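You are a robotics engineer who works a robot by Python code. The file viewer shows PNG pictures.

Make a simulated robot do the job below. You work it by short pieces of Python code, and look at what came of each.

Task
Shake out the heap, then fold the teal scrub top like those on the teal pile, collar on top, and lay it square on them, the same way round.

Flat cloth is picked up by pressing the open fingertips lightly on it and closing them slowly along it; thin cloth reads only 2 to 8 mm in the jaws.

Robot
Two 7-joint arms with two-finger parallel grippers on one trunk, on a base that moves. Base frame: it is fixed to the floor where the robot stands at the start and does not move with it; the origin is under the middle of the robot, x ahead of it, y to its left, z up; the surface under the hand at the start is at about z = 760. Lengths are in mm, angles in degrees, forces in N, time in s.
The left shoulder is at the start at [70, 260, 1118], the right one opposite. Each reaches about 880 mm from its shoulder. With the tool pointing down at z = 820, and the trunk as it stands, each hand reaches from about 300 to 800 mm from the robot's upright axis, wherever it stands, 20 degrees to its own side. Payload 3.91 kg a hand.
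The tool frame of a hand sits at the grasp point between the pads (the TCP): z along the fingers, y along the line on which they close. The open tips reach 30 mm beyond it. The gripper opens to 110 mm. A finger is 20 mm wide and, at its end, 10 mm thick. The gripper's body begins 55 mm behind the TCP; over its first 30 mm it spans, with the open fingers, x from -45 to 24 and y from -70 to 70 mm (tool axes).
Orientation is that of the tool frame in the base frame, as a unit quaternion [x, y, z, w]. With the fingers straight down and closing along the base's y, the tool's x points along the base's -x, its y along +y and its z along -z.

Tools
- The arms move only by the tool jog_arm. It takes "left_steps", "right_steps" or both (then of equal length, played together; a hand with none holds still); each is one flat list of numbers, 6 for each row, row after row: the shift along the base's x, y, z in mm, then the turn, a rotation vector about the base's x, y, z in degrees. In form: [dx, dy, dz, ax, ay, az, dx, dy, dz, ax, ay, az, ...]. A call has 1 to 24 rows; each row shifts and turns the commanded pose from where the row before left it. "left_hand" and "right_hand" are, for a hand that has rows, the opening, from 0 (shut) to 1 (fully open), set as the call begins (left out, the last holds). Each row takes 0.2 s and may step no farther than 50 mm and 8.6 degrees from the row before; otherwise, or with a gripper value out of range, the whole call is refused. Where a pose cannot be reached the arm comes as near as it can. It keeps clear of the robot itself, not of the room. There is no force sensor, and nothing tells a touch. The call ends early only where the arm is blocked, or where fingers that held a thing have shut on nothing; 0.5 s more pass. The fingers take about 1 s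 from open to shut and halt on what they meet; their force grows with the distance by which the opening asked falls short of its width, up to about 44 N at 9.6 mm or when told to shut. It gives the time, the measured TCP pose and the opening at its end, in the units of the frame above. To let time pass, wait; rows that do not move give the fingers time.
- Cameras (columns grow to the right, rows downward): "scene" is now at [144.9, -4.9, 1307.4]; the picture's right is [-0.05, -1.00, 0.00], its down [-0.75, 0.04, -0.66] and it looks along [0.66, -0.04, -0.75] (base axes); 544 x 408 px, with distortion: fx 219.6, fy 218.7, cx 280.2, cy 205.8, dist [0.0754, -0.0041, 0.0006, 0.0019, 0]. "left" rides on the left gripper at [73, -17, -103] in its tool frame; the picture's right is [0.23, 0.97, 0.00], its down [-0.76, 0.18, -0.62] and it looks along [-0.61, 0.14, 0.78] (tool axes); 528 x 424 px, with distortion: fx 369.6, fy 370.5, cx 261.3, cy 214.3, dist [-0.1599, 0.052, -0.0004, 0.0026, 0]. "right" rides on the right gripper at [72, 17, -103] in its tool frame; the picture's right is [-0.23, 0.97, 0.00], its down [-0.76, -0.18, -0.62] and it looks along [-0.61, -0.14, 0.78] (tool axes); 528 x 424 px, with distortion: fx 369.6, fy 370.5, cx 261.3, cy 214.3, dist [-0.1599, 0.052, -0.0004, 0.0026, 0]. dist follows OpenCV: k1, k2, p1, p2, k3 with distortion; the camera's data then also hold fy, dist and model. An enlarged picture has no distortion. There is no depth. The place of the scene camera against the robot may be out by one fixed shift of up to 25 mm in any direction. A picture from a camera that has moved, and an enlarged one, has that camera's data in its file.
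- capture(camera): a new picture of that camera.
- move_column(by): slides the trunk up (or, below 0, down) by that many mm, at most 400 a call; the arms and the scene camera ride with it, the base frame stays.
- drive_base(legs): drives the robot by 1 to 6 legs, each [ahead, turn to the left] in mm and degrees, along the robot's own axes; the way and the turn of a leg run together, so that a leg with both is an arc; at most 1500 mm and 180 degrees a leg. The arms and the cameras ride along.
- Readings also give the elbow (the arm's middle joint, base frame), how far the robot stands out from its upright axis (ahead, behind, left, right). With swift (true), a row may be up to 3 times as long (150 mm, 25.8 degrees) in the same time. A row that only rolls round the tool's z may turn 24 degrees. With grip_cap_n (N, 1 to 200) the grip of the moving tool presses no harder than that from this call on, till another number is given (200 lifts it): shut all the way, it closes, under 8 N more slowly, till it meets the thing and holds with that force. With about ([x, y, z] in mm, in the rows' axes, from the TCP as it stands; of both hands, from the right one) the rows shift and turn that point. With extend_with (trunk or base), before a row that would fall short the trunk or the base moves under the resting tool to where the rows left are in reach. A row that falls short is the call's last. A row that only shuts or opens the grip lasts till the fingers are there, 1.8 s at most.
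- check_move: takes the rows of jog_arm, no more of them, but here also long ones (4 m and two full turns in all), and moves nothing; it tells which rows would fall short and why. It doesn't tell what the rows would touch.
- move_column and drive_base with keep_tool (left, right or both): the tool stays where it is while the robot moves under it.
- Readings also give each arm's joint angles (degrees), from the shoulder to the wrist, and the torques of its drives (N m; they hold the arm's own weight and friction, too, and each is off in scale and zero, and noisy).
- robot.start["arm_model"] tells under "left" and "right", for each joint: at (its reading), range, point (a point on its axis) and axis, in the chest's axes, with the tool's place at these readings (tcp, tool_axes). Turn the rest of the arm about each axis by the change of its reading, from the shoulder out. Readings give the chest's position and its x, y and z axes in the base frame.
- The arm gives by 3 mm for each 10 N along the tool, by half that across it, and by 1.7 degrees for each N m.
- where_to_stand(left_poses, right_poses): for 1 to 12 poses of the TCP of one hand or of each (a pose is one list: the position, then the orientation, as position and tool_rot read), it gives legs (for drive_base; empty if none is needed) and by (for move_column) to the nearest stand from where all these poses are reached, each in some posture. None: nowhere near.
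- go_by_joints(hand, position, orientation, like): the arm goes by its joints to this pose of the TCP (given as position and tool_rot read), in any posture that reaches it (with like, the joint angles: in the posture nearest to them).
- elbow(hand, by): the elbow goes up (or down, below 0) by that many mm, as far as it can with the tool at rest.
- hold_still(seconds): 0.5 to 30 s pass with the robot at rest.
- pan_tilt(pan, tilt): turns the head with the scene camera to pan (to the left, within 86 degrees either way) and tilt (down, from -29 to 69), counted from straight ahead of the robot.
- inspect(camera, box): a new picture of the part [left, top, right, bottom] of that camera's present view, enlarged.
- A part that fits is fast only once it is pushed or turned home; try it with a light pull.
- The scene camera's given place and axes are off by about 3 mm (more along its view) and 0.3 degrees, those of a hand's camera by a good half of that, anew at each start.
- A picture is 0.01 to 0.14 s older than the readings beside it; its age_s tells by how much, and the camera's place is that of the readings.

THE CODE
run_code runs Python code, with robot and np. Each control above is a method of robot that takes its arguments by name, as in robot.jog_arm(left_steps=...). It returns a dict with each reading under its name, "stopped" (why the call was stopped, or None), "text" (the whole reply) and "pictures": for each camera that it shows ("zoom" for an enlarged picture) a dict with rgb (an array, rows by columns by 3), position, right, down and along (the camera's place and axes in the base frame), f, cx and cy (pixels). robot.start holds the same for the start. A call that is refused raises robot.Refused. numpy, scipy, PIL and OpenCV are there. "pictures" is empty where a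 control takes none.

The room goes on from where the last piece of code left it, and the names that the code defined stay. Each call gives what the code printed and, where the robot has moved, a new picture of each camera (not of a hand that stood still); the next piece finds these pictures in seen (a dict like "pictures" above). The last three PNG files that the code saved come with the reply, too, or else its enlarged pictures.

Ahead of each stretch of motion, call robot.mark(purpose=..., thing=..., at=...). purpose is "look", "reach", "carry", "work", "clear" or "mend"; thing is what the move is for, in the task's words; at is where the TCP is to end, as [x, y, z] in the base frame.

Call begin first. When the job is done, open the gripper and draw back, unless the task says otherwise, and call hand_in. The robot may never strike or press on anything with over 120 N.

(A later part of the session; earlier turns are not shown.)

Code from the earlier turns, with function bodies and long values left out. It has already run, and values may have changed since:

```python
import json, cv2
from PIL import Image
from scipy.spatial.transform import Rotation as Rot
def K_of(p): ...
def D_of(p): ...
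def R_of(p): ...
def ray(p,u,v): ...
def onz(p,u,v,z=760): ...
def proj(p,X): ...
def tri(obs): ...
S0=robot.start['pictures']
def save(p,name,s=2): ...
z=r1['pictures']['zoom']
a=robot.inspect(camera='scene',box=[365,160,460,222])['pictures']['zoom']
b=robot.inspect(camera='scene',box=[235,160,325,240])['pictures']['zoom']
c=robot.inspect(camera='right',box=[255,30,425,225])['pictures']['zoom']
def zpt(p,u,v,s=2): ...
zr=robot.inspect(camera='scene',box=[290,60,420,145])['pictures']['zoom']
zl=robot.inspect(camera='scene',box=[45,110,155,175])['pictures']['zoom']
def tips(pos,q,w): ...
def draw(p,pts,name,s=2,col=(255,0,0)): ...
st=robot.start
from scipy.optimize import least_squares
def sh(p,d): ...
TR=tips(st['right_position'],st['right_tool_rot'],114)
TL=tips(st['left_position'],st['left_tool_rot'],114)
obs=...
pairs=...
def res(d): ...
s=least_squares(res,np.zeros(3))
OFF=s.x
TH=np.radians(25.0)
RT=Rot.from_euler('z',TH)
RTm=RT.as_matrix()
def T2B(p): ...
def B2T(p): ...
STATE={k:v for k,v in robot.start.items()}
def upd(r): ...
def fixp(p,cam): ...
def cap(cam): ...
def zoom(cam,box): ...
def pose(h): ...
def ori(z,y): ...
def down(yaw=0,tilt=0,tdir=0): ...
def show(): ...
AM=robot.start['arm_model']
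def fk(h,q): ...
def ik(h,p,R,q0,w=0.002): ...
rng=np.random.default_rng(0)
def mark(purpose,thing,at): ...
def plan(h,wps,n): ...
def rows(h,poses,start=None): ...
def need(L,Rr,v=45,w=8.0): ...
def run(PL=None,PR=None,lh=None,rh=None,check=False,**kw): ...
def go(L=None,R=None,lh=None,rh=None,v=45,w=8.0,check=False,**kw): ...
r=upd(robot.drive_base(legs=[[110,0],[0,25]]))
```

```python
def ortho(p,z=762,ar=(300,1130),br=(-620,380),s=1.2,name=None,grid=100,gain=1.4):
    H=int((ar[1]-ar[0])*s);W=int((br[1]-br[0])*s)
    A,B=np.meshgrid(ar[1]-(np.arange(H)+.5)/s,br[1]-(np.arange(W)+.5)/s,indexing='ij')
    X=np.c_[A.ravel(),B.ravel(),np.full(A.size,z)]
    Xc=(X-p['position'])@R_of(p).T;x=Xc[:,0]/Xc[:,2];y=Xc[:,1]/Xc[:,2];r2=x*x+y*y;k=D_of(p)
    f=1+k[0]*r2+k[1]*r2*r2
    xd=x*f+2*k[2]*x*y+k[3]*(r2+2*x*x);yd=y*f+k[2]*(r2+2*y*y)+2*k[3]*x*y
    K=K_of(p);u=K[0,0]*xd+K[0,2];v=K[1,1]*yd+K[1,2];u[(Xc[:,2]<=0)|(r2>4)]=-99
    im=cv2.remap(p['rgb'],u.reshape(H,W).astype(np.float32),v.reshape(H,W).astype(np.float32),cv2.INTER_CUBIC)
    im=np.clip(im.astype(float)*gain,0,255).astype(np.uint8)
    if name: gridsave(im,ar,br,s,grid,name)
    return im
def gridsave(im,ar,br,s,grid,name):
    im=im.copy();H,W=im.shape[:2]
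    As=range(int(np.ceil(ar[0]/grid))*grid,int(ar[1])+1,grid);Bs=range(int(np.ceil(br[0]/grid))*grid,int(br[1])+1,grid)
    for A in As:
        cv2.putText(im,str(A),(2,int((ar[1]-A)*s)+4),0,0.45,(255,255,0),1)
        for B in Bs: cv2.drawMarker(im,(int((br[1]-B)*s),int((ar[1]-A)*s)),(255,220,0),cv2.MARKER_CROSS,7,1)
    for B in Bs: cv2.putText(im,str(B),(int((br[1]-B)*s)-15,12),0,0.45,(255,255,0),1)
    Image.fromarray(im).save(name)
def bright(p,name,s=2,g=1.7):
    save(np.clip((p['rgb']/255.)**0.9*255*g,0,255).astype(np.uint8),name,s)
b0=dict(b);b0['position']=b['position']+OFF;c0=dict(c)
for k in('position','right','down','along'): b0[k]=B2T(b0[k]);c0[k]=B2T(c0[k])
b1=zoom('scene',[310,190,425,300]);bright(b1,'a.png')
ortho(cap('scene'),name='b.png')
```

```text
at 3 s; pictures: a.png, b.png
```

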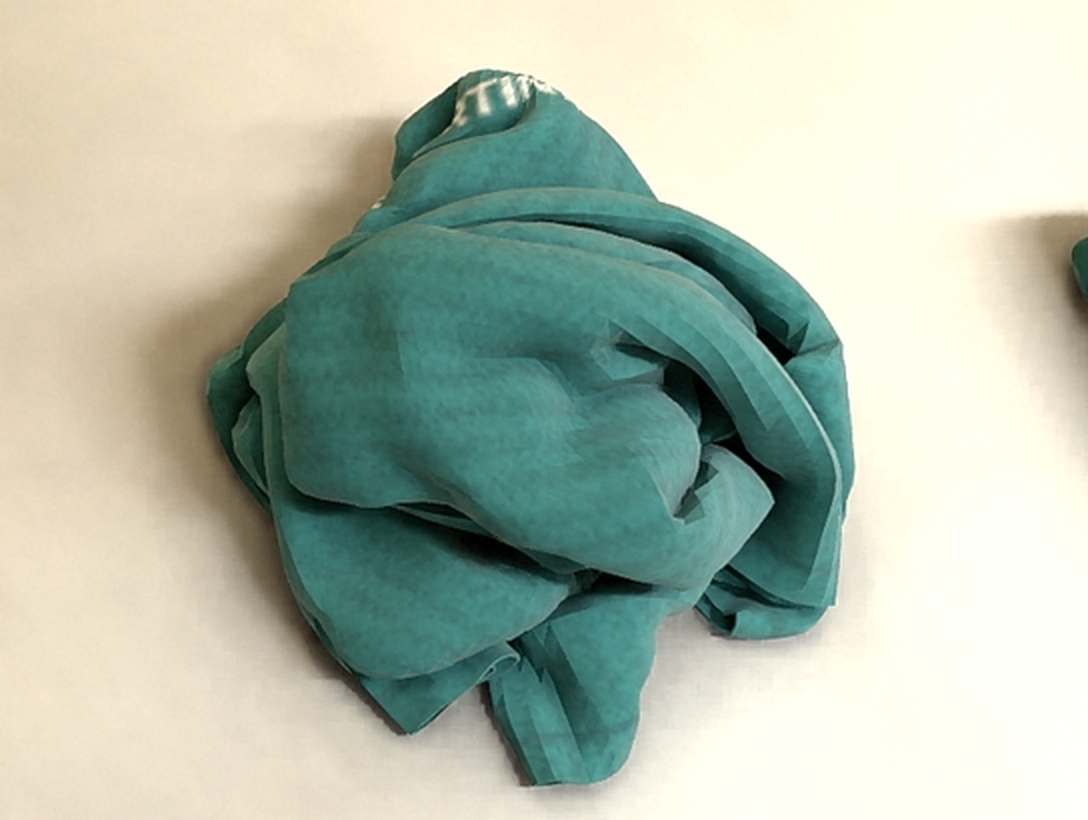

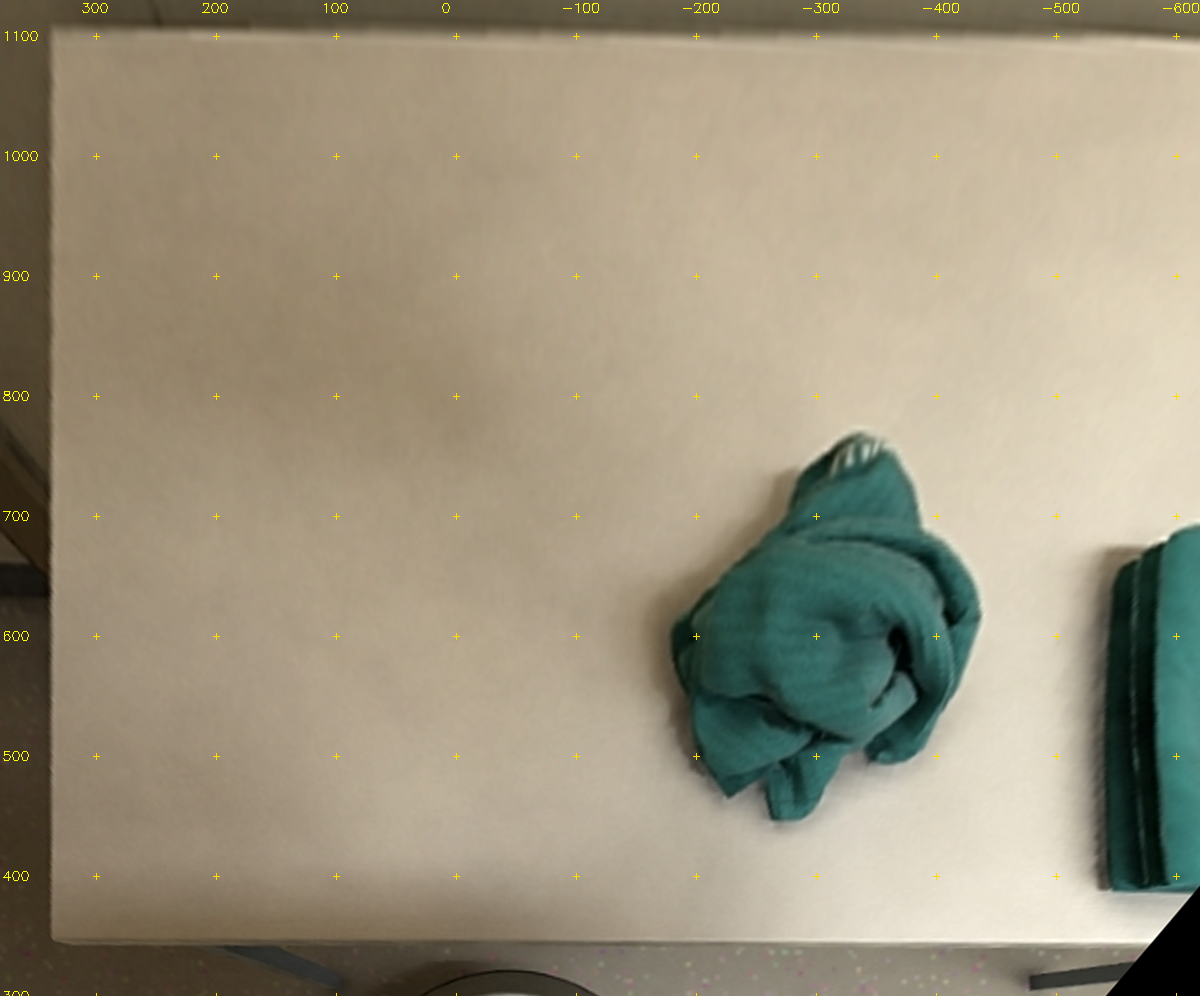

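```python
print(tri([zpt(b1,612,320),zpt(b0,553,248),zpt(c0,588,556)]))
print(tri([zpt(b1,680,520),zpt(b0,695,428),zpt(c0,432,413)]))
print(tri([zpt(b1,408,735),zpt(b0,513,785),zpt(c0,548,86)]))
mark('reach','teal scrub top (heap)',[555,-265,885])
W=[([555,-262,975],down(-90))]
go(R=W,check=True)
go(R=W,rh=0.6);show()
bright(cap('right'),'a.png',g=1.3)
```

```text
(array([ 551. , -287.8,  878.8]), [1.707634483491704, 1.3852844829475452, 0.7514176690940967])
(array([ 499. , -305.4,  842.8]), [2.610006271399212, 2.378447976406461, 0.6757696521516308])
(array([ 464.1, -227.7,  762.6]), [1.863435212586479, 1.7985270810237506, 0.9650086285513978])
12 rows; every row is in reach
left [ 641.2  276.2 1076.1] z [-0.0, -0.0, -1.0] y [-0.01, 1.0, -0.0] w 110.0 q [137.4, 29.7, -132.1, 92.2, -74.4, 39.2, 142.8] elb [ 414.6  382.7 1355. ]
right [ 554.1 -262.6  974.3] z [-0.0, 0.0, -1.0] y [1.0, 0.0, -0.0] w 65.9 q [130.6, 29.2, -124.2, 123.3, -60.6, 22.7, -90.0] elb [ 452.1 -466.8 1328. ]
t 5.9 base [108.2 -48.5] 0.8999999999999986 chest [ 105.1  -48.7 1118.2] trunk [-628.0, 312.0] head [-3.0, 48.6] stopped None
at 6 s; pictures: scene, right, a.png
```

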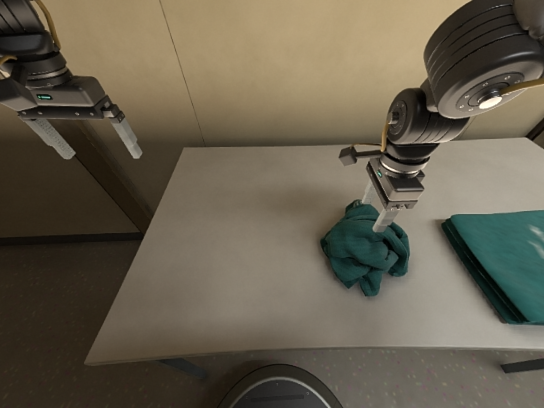

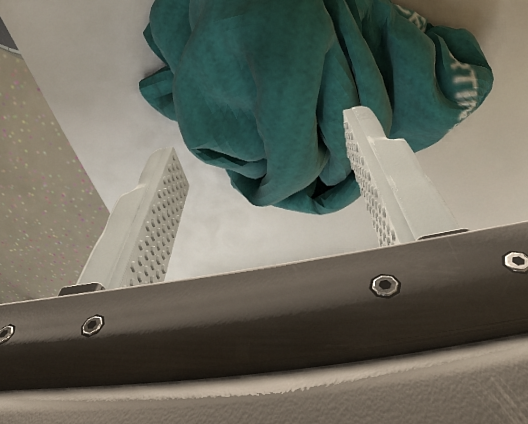

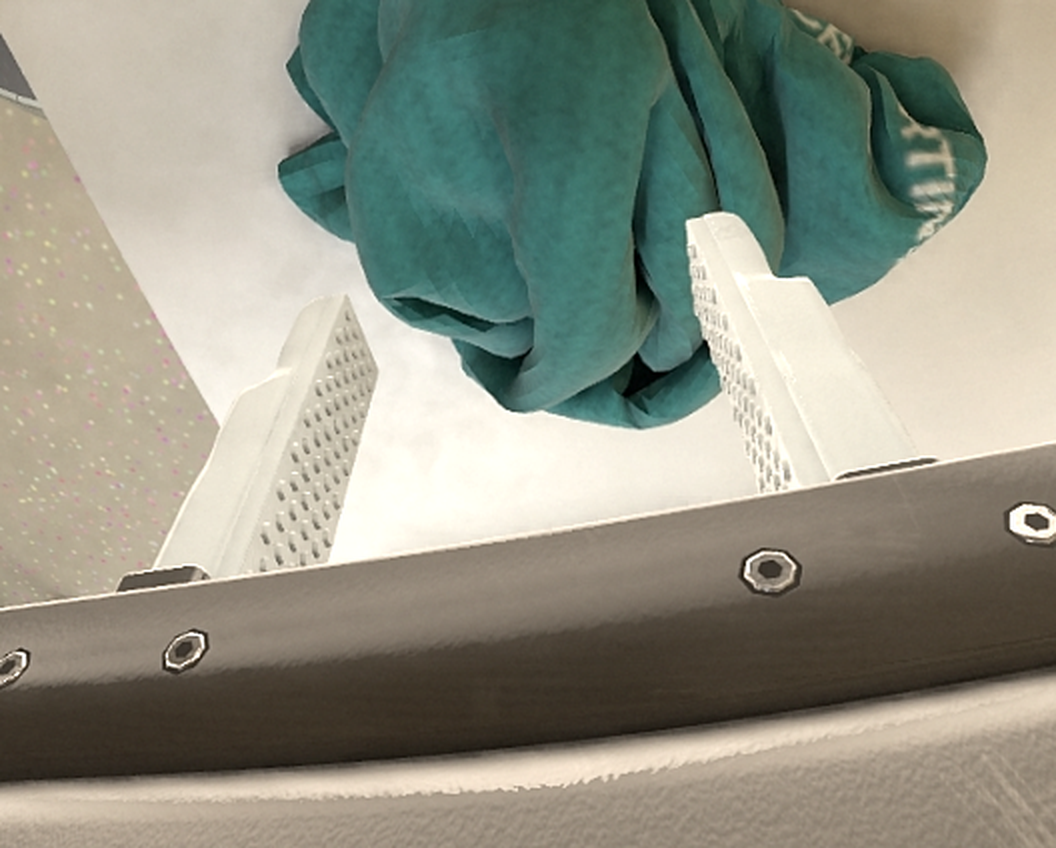

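```python
go(R=[([560,-262,880],down(-90))],v=32)
def grip(lh=None,rh=None,**kw):
    a=dict(kw)
    if lh is not None:a.update(left_steps=[0]*6,left_hand=lh)
    if rh is not None:a.update(right_steps=[0]*6,right_hand=rh)
    return upd(robot.jog_arm(**a))
grip(rh=0);show()
```

```text
left [ 641.5  275.9 1076. ] z [0.0, 0.0, -1.0] y [-0.01, 1.0, 0.0] w 110.0 q [137.4, 29.7, -132.1, 92.3, -74.4, 39.2, 142.8] elb [ 414.6  382.7 1355. ]
right [ 561.  -262.1  880.7] z [-0.0, -0.0, -1.0] y [1.0, 0.0, -0.0] w 5.9 q [116.2, 28.6, -124.3, 121.7, -60.8, 8.9, -91.0] elb [ 498.1 -462.9 1255. ]
t 12.3 base [108.2 -48.5] 0.8999999999999986 chest [ 105.5  -49.  1118.7] trunk [-628.0, 312.0] head [-3.0, 48.6] stopped None
at 12 s; pictures: scene, right
```

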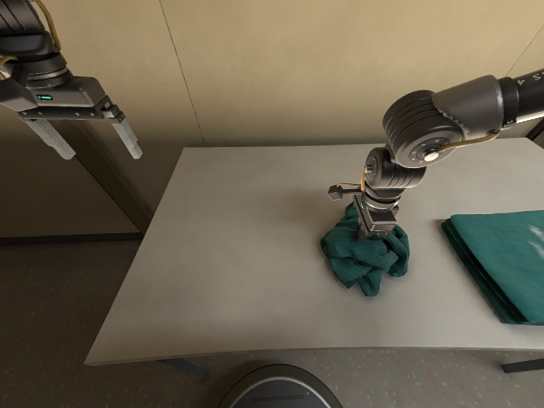

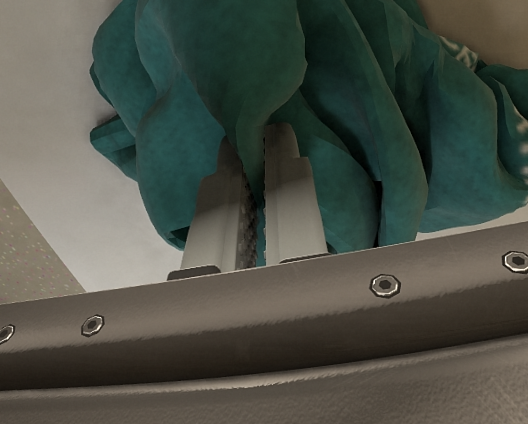

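```python
mark('work','shake out the teal scrub top',[620,-130,1540])
upd(robot.move_column(by=300))
W=[([620,-130,1540],down(-90))]
go(R=W,check=True)
go(R=W);show()
```

```text
9 rows; every row is in reach
left [ 641.1  277.1 1375.5] z [-0.0, -0.0, -1.0] y [-0.01, 1.0, -0.0] w 110.0 q [137.5, 29.7, -132.0, 92.3, -74.4, 39.2, 142.8] elb [ 414.6  382.7 1654. ]
right [ 618.3 -128.1 1541.1] z [0.0, -0.01, -1.0] y [1.0, -0.0, 0.0] w 5.7 q [152.7, -7.0, -140.2, 69.6, -68.5, 76.7, -118.2] elb [ 370.3 -240.  1739. ]
t 19.5 base [108.2 -48.6] 0.8999999999999986 chest [ 105.3  -47.5 1417.8] trunk [-928.0, 12.0] head [-3.0, 48.6] stopped None
at 20 s; pictures: scene, right, left
```

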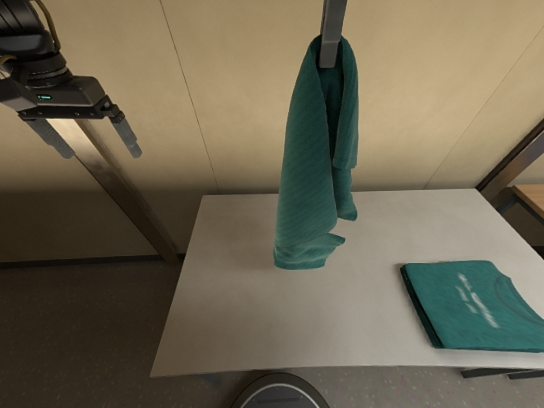

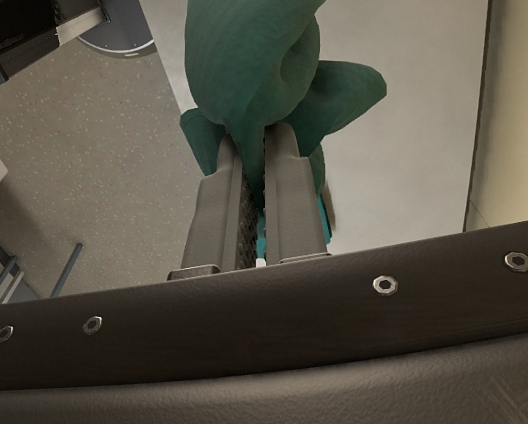

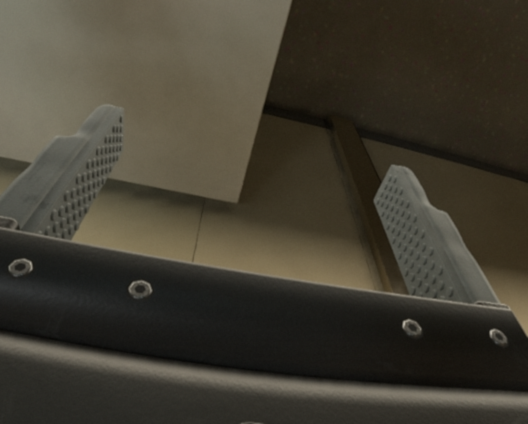

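```python
h1=zoom('scene',[240,20,400,160]);bright(h1,'a.png',g=1.5)
h2=zoom('scene',[240,140,400,280]);bright(h2,'b.png',g=1.5)
def ona(p,u,v,a):
    d=ray(p,u,v);o=np.array(p['position']);return o+d*(a-o[0])/d[0]
s1=cap('scene')
for uv in [(275,266),(323,266),(345,240),(355,220),(340,168),(328,67)]: print(uv,ona(s1,*uv,620))
```

```text
(275, 266) [620.  -44.9 878.1]
(323, 266) [ 620.  -219.7  865.8]
(345, 240) [ 620.  -262.5 1037.8]
(355, 220) [ 620.  -267.7 1138.1]
(340, 168) [ 620.  -189.4 1321.1]
(328, 67) [ 620.  -132.1 1506. ]
at 23 s; pictures: a.png, b.png
```

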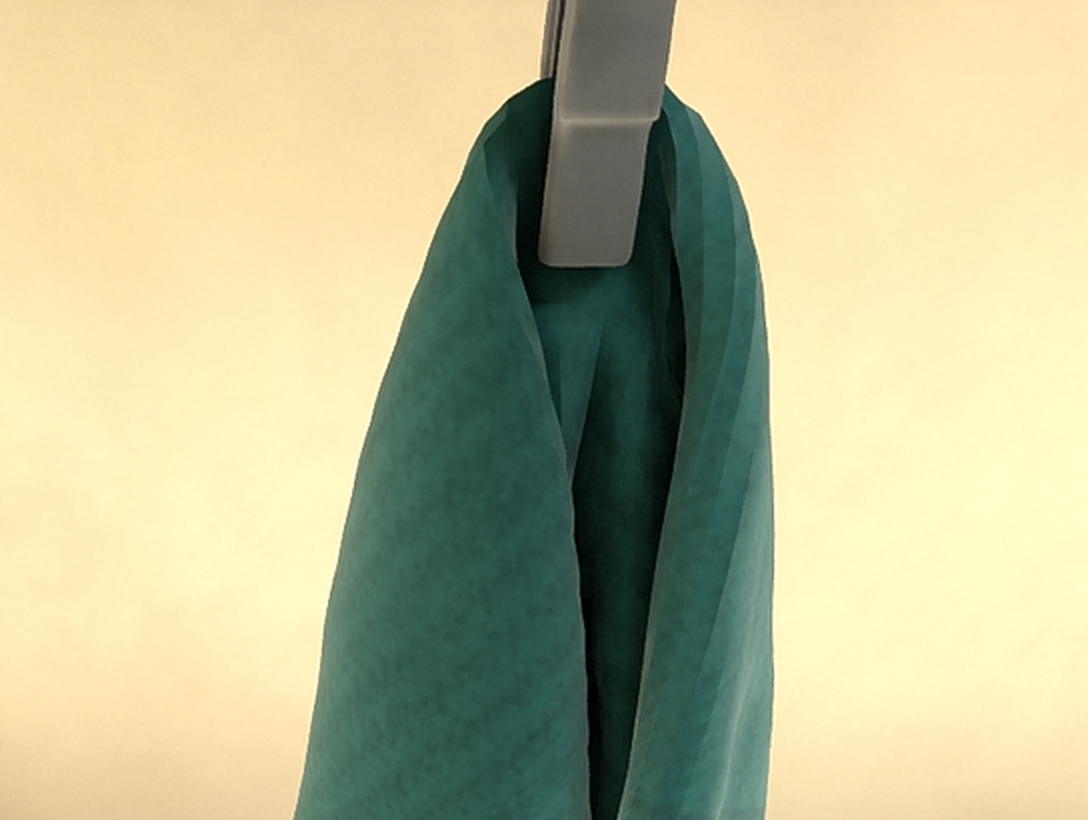

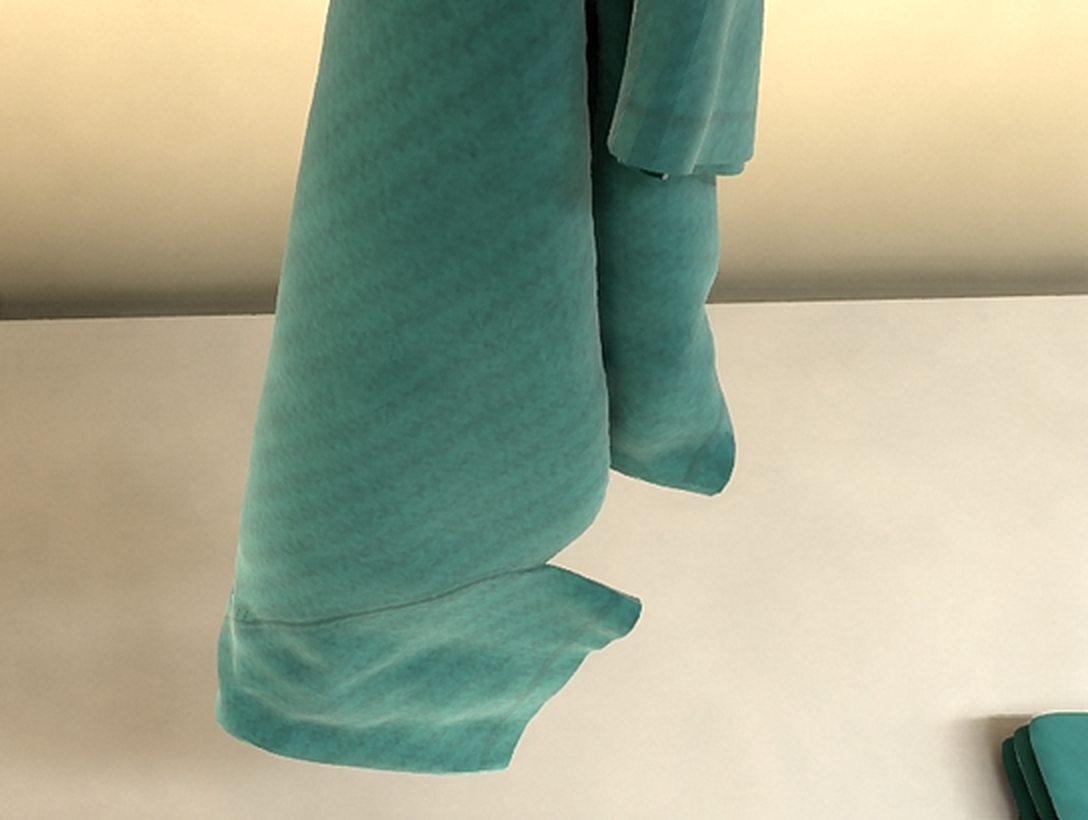

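```python
def enh(p,name,s=2,lo=1,hi=99):
    im=p['rgb'].astype(float);m=(im[...,1]-im[...,0])>12
    g=im[...,1];a,b=np.percentile(g[m],[lo,hi]) if m.sum()>100 else (0,255)
    out=np.clip((im-a*0.5)/(b*1.1-a*0.5),0,1)*255
    save(out.astype(np.uint8),name,s)
h3=zoom('scene',[300,120,390,190]);enh(h3,'a.png')
h4=zoom('scene',[265,195,370,275]);enh(h4,'b.png')
enh(zoom('right',[150,0,420,210]),'c.png')
```

```text
at 25 s; pictures: a.png, b.png, c.png
```

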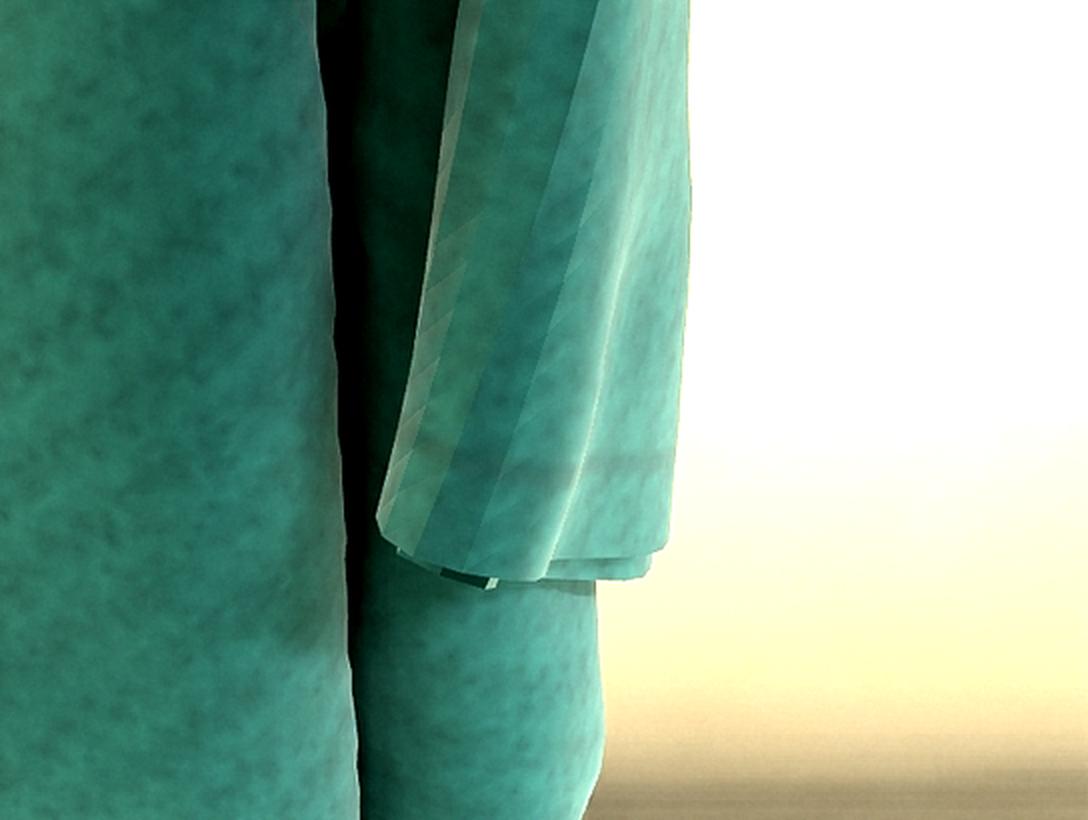

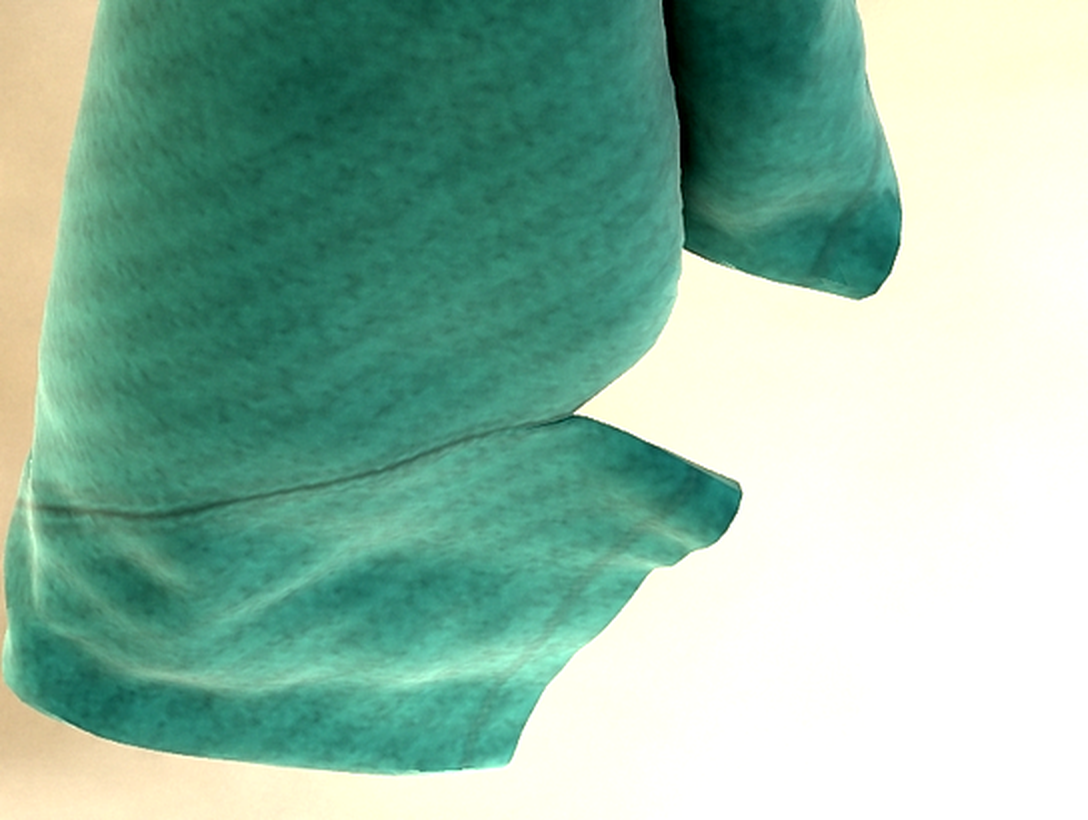

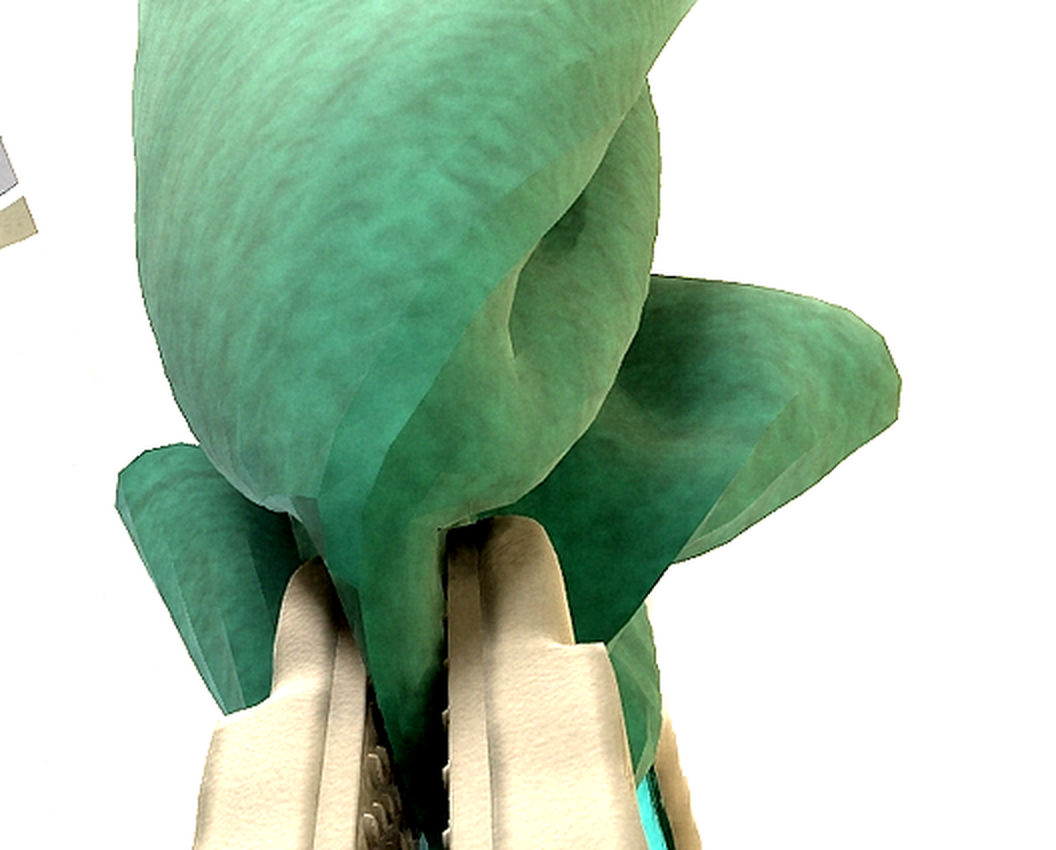

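```python
c1=zoom('right',[150,0,420,210]);cr=cap('right')
for A in [(378,520),(495,585),(665,550)]:
    out=[]
    for aa in (520,540,560,580,600,620,640,660):
        X=ona(*zpt(h3,*A),aa);out.append((X.round().tolist(),(proj(c1,X)[0]*2).round().tolist()))
    print(A);[print('   ',o) for o in out]
print(tri([zpt(h3,378,520),zpt(c1,120,478)]))
print(tri([zpt(h3,495,585),zpt(c1,150,450)]))
print(proj(c1,[[620,-130,zz] for zz in (1500,1400,1300,1200,1000,800)])*2)
enh(cr,'a.png')
```

```text
(378, 520)
    ([520.0, -134.0, 1410.0], [-88.0, 488.0])
    ([540.0, -141.0, 1394.0], [47.0, 462.0])
    ([560.0, -147.0, 1378.0], [169.0, 439.0])
    ([580.0, -154.0, 1362.0], [279.0, 417.0])
    ([600.0, -160.0, 1347.0], [380.0, 398.0])
    ([620.0, -167.0, 1331.0], [472.0, 380.0])
    ([640.0, -173.0, 1315.0], [556.0, 364.0])
    ([660.0, -180.0, 1299.0], [634.0, 349.0])
(495, 585)
    ([520.0, -152.0, 1399.0], [-30.0, 546.0])
    ([540.0, -160.0, 1382.0], [97.0, 523.0])
    ([560.0, -167.0, 1365.0], [210.0, 502.0])
    ([580.0, -175.0, 1349.0], [312.0, 484.0])
    ([600.0, -183.0, 1332.0], [406.0, 467.0])
    ([620.0, -191.0, 1315.0], [491.0, 451.0])
    ([640.0, -199.0, 1298.0], [568.0, 437.0])
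    ([660.0, -206.0, 1282.0], [640.0, 424.0])
(665, 550)
    ([520.0, -173.0, 1404.0], [10.0, 650.0])
    ([540.0, -183.0, 1387.0], [132.0, 630.0])
    ([560.0, -192.0, 1371.0], [243.0, 612.0])
    ([580.0, -201.0, 1355.0], [342.0, 595.0])
    ([600.0, -211.0, 1339.0], [432.0, 581.0])
    ([620.0, -220.0, 1322.0], [515.0, 567.0])
    ([640.0, -230.0, 1306.0], [590.0, 555.0])
    ([660.0, -239.0, 1290.0], [659.0, 543.0])
(array([ 550.4, -146.8, 1386.7]), [2.727717342870373, 2.7277173428703962])
(array([ 551.8, -158. , 1370.3]), [6.408423677751533, 6.408423677751609])
[[438.5 582. ]
 [435.9 316.3]
 [434.6 182. ]
 [433.8 101. ]
 [432.8   8. ]
 [432.3 -43.9]]
at 25 s; pictures: a.png
```

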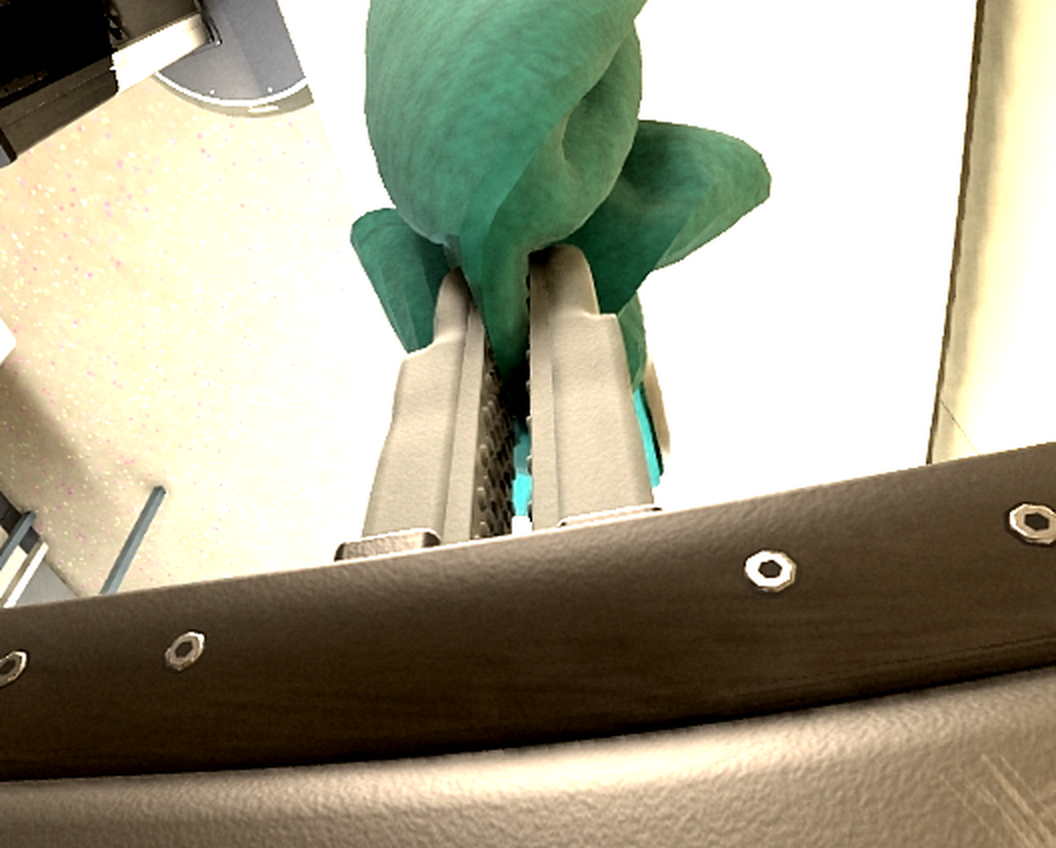

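```python
def horiz(head,pitch=0,cam='up',roll=0):
    z=np.array([np.cos(np.radians(head))*np.cos(np.radians(pitch)),np.sin(np.radians(head))*np.cos(np.radians(pitch)),np.sin(np.radians(pitch))])
    x=np.array([0,0,1. if cam=='up' else -1.]);x-=z*(x@z);x/=np.linalg.norm(x)
    return Rot.from_matrix(np.c_[x,np.cross(z,x),z])*Rot.from_euler('z',roll,degrees=True)
def chest():
    return B2T(STATE['chest position']),RT.inv()*Rot.from_matrix(np.array(STATE['chest axes']).T)
def ikT(h,p,R,q0=None,w=0.002):
    c,Rc=chest();q0=np.array(STATE[h+'_joint angles']) if q0 is None else q0
    return ik(h,Rc.inv().apply(np.array(p,float)-c),Rc.inv()*R,q0,w)
def sols(h,p,R,n=12):
    rg=np.array(AM[h]['range']);out=[]
    for i in range(n):
        q,e=ikT(h,p,R,rng.uniform(rg[:,0]*0.8+rg[:,1]*.2,rg[:,1]*.8+rg[:,0]*.2),w=0.001)
        if e<2: out.append((round(float(np.min(np.minimum(q-rg[:,0],rg[:,1]-q)))),q.round().tolist(),fk(h,q)[2][3].round().tolist()))
    return sorted(out,reverse=True)
for head in(-50,-70):
  for pitch in (0,25):
    for cam in('up','down'):
        print(head,pitch,cam);
        for s_ in sols('left',[615,-65,1390],horiz(head,pitch,cam),8)[:3]:print('   ',s_)
for head in(-50,-70):
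    R=horiz(head,10,'down');P=np.array([615,-65,1390.])
    go(L=[(P-120*R.as_matrix()[:,2],R),(P,R)],check=True)
```

```text
-50 0 up
    (13, [70.0, 30.0, -70.0, 131.0, -11.0, -48.0, -100.0], [396.0, 423.0, -107.0])
    (13, [57.0, 23.0, -50.0, 131.0, -30.0, -48.0, -101.0], [381.0, 387.0, -177.0])
    (13, [55.0, 21.0, -46.0, 131.0, -34.0, -48.0, -101.0], [377.0, 376.0, -190.0])
-50 0 down
    (13, [67.0, 29.0, -66.0, 131.0, -15.0, -48.0, 79.0], [393.0, 417.0, -123.0])
    (13, [61.0, 26.0, -57.0, 131.0, -23.0, -48.0, 79.0], [386.0, 402.0, -154.0])
    (13, [52.0, 19.0, -41.0, 131.0, -39.0, -48.0, 78.0], [372.0, 361.0, -206.0])
-50 25 up
    (20, [62.0, 26.0, -89.0, 124.0, 43.0, -24.0, -139.0], [383.0, 398.0, -165.0])
    (20, [49.0, 24.0, -70.0, 124.0, 26.0, -23.0, -142.0], [347.0, 385.0, -227.0])
    (19, [37.0, 17.0, -52.0, 125.0, 9.0, -23.0, -144.0], [309.0, 350.0, -281.0])
-50 25 down
    (19, [40.0, 19.0, -56.0, 125.0, 13.0, -23.0, 36.0], [319.0, 361.0, -268.0])
    (19, [38.0, 18.0, -53.0, 125.0, 10.0, -23.0, 36.0], [311.0, 353.0, -278.0])
    (19, [36.0, 16.0, -48.0, 125.0, 5.0, -23.0, 35.0], [302.0, 341.0, -289.0])
-70 0 up
    (22, [84.0, 37.0, -87.0, 122.0, -1.0, -15.0, -95.0], [390.0, 461.0, -34.0])
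    (22, [67.0, 33.0, -62.0, 122.0, -20.0, -15.0, -99.0], [382.0, 443.0, -114.0])
    (22, [64.0, 31.0, -57.0, 122.0, -25.0, -15.0, -99.0], [380.0, 434.0, -132.0])
-70 0 down
    (23, [54.0, 23.0, -38.0, 121.0, -43.0, -17.0, 78.0], [372.0, 391.0, -189.0])
    (22, [82.0, 37.0, -85.0, 122.0, -2.0, -15.0, 85.0], [390.0, 460.0, -41.0])
    (22, [74.0, 35.0, -72.0, 122.0, -12.0, -15.0, 83.0], [386.0, 454.0, -81.0])
-70 25 up
    (28, [77.0, 31.0, -104.0, 116.0, 41.0, -4.0, -113.0], [400.0, 429.0, -81.0])
    (27, [62.0, 31.0, -79.0, 117.0, 21.0, -2.0, -117.0], [371.0, 431.0, -155.0])
    (27, [55.0, 30.0, -68.0, 117.0, 12.0, -1.0, -119.0], [356.0, 421.0, -189.0])
-70 25 down
    (28, [32.0, 8.0, -23.0, 116.0, -35.0, -3.0, 50.0], [293.0, 301.0, -304.0])
    (27, [55.0, 30.0, -69.0, 117.0, 13.0, -1.0, 61.0], [358.0, 423.0, -185.0])
    (27, [40.0, 20.0, -42.0, 117.0, -14.0, -1.0, 55.0], [319.0, 369.0, -265.0])
17 rows; left hand would fall short: row 9, 10, 11, 12, 13, 14 (row 9: joint 3, 4 at its end (1 is at the shoulder); short by 11.0 mm and 4.0 degrees; another posture of the arm reaches the last pose; with extend_with the robot looks for a place from which the rows are in reach)
18 rows; every row is in reach
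at 25 s; pictures: scene
```

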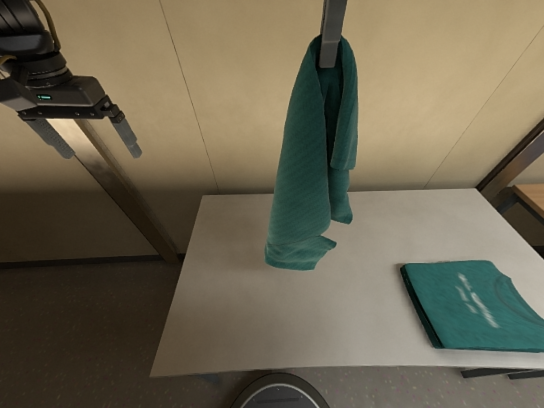

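```python
RL=horiz(-70,20,'down');P=np.array([621,-80,1392.]);zL=RL.as_matrix()[:,2]
mark('reach','hem corner of the teal scrub top',P)
WL=[(P-140*zL,RL)];WR=[([650,-140,1540],down(-170))]
go(L=WL,R=WR,check=True)
go(L=WL,R=WR,lh=0.5);upd(robot.hold_still(seconds=1.5));show()
l1=cap('left');s2=cap('scene');enh(zoom('scene',[230,50,400,280]),'a.png')
enh(l1,'b.png')
```

```text
16 rows; right hand would fall short: row 16 (row 16: joint 3 at its end (1 is at the shoulder); short by 4.0 mm and 5.0 degrees; the last pose is in reach with the trunk moved by -50.0 mm; with extend_with the robot looks for a place from which the rows are in reach)
left [ 576.8   43.3 1343.9] z [0.33, -0.88, 0.34] y [0.94, 0.35, -0.0] w 54.8 q [75.0, 50.0, -109.1, 126.2, 39.4, 6.1, 65.2] elb [ 422.1  486.3 1340. ]
right [ 647.2 -138.7 1538.8] z [0.0, -0.0, -1.0] y [0.26, -0.97, 0.0] w 5.7 q [149.5, -9.8, -147.0, 62.5, -68.6, 80.4, -49.4] elb [ 387.7 -223.8 1724. ]
t 30.3 base [108.2 -48.5] 0.8999999999999986 chest [ 105.6  -48.8 1418.6] trunk [-928.0, 12.0] head [-3.0, 48.6] stopped None
at 30 s; pictures: scene, right, left, a.png, b.png
```

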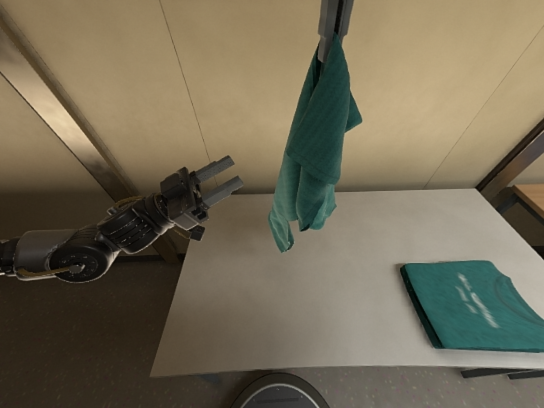

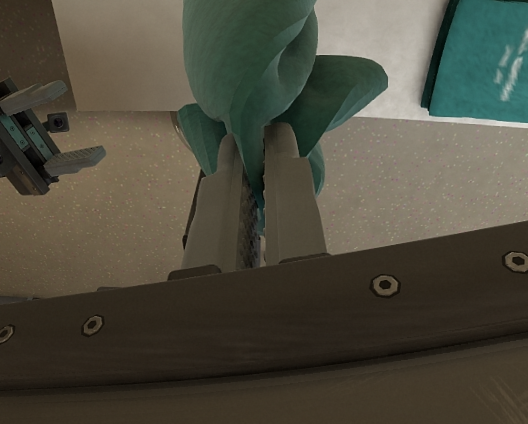

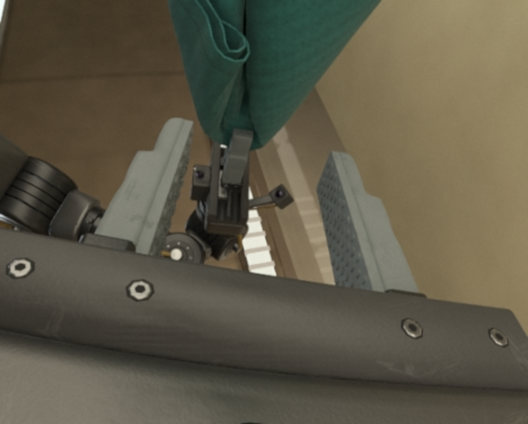

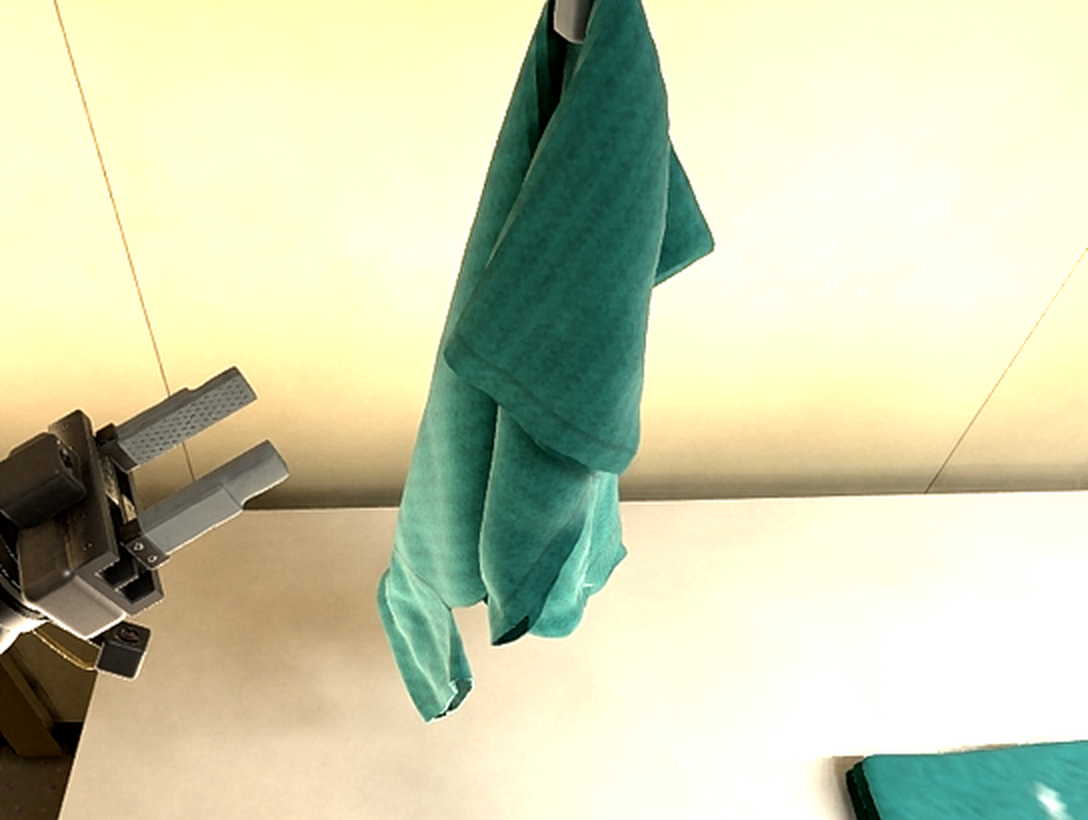

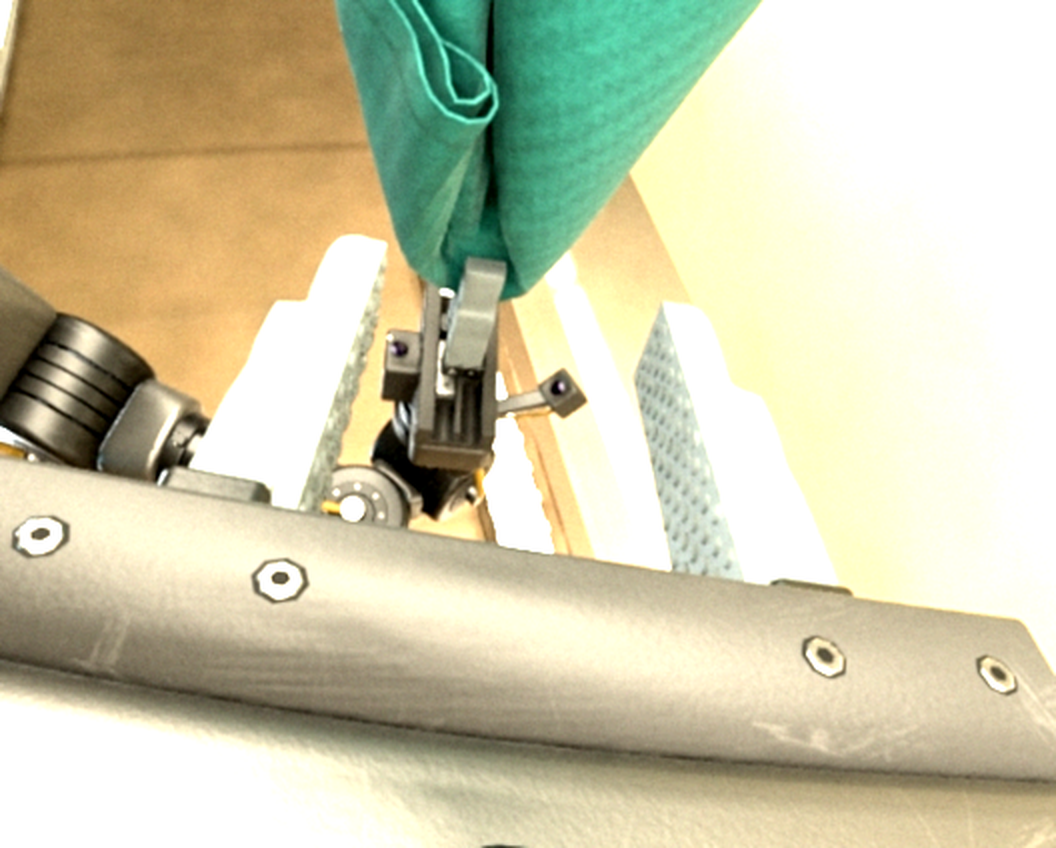

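```python
h5=zoom('scene',[270,85,385,195]);enh(h5,'a.png')
l1=cap('left');r2_=cap('right');enh(zoom('left',[130,0,390,160]),'b.png');enh(zoom('right',[150,0,420,210]),'c.png')
s2=cap('scene')
print(tri([(s2,361,120),(r2_,388,78)]))
print(tri([(s2,286,151),(r2_,179,112),(l1,243,59)]))
for aa in (540,570,600,630,660):
    X=ona(s2,334,184,aa);print(X,np.linalg.norm(X-[647,-139,1520]),proj(r2_,X),proj(l1,X))
```

```text
(array([ 652.4, -218.5, 1409.3]), [1.5283283127314098, 1.5283283127316256])
(array([ 607.6,  -75.3, 1376.6]), [1.3216256446483392, 2.5854962193955453, 2.1666027932118355])
[ 540.  -155.3 1351.9] 199.93610796973877 [[275.1 174.6]] [[121.5 -51.8]]
[ 570.  -166.6 1323.6] 212.7860467614648 [[287.9 131.9]] [[ 168.7 -105.4]]
[ 600.  -177.9 1295.2] 232.89637718411387 [[300.2  91.2]] [[ 218.9 -163.3]]
[ 630.  -189.1 1266.9] 258.5786334897477 [[311.7  52.7]] [[ 273.  -234.4]]
[ 660.  -200.4 1238.6] 288.3478164859117 [[322.6  16.7]] [[ 337.8 -343.2]]
at 31 s; pictures: a.png, b.png, c.png
```

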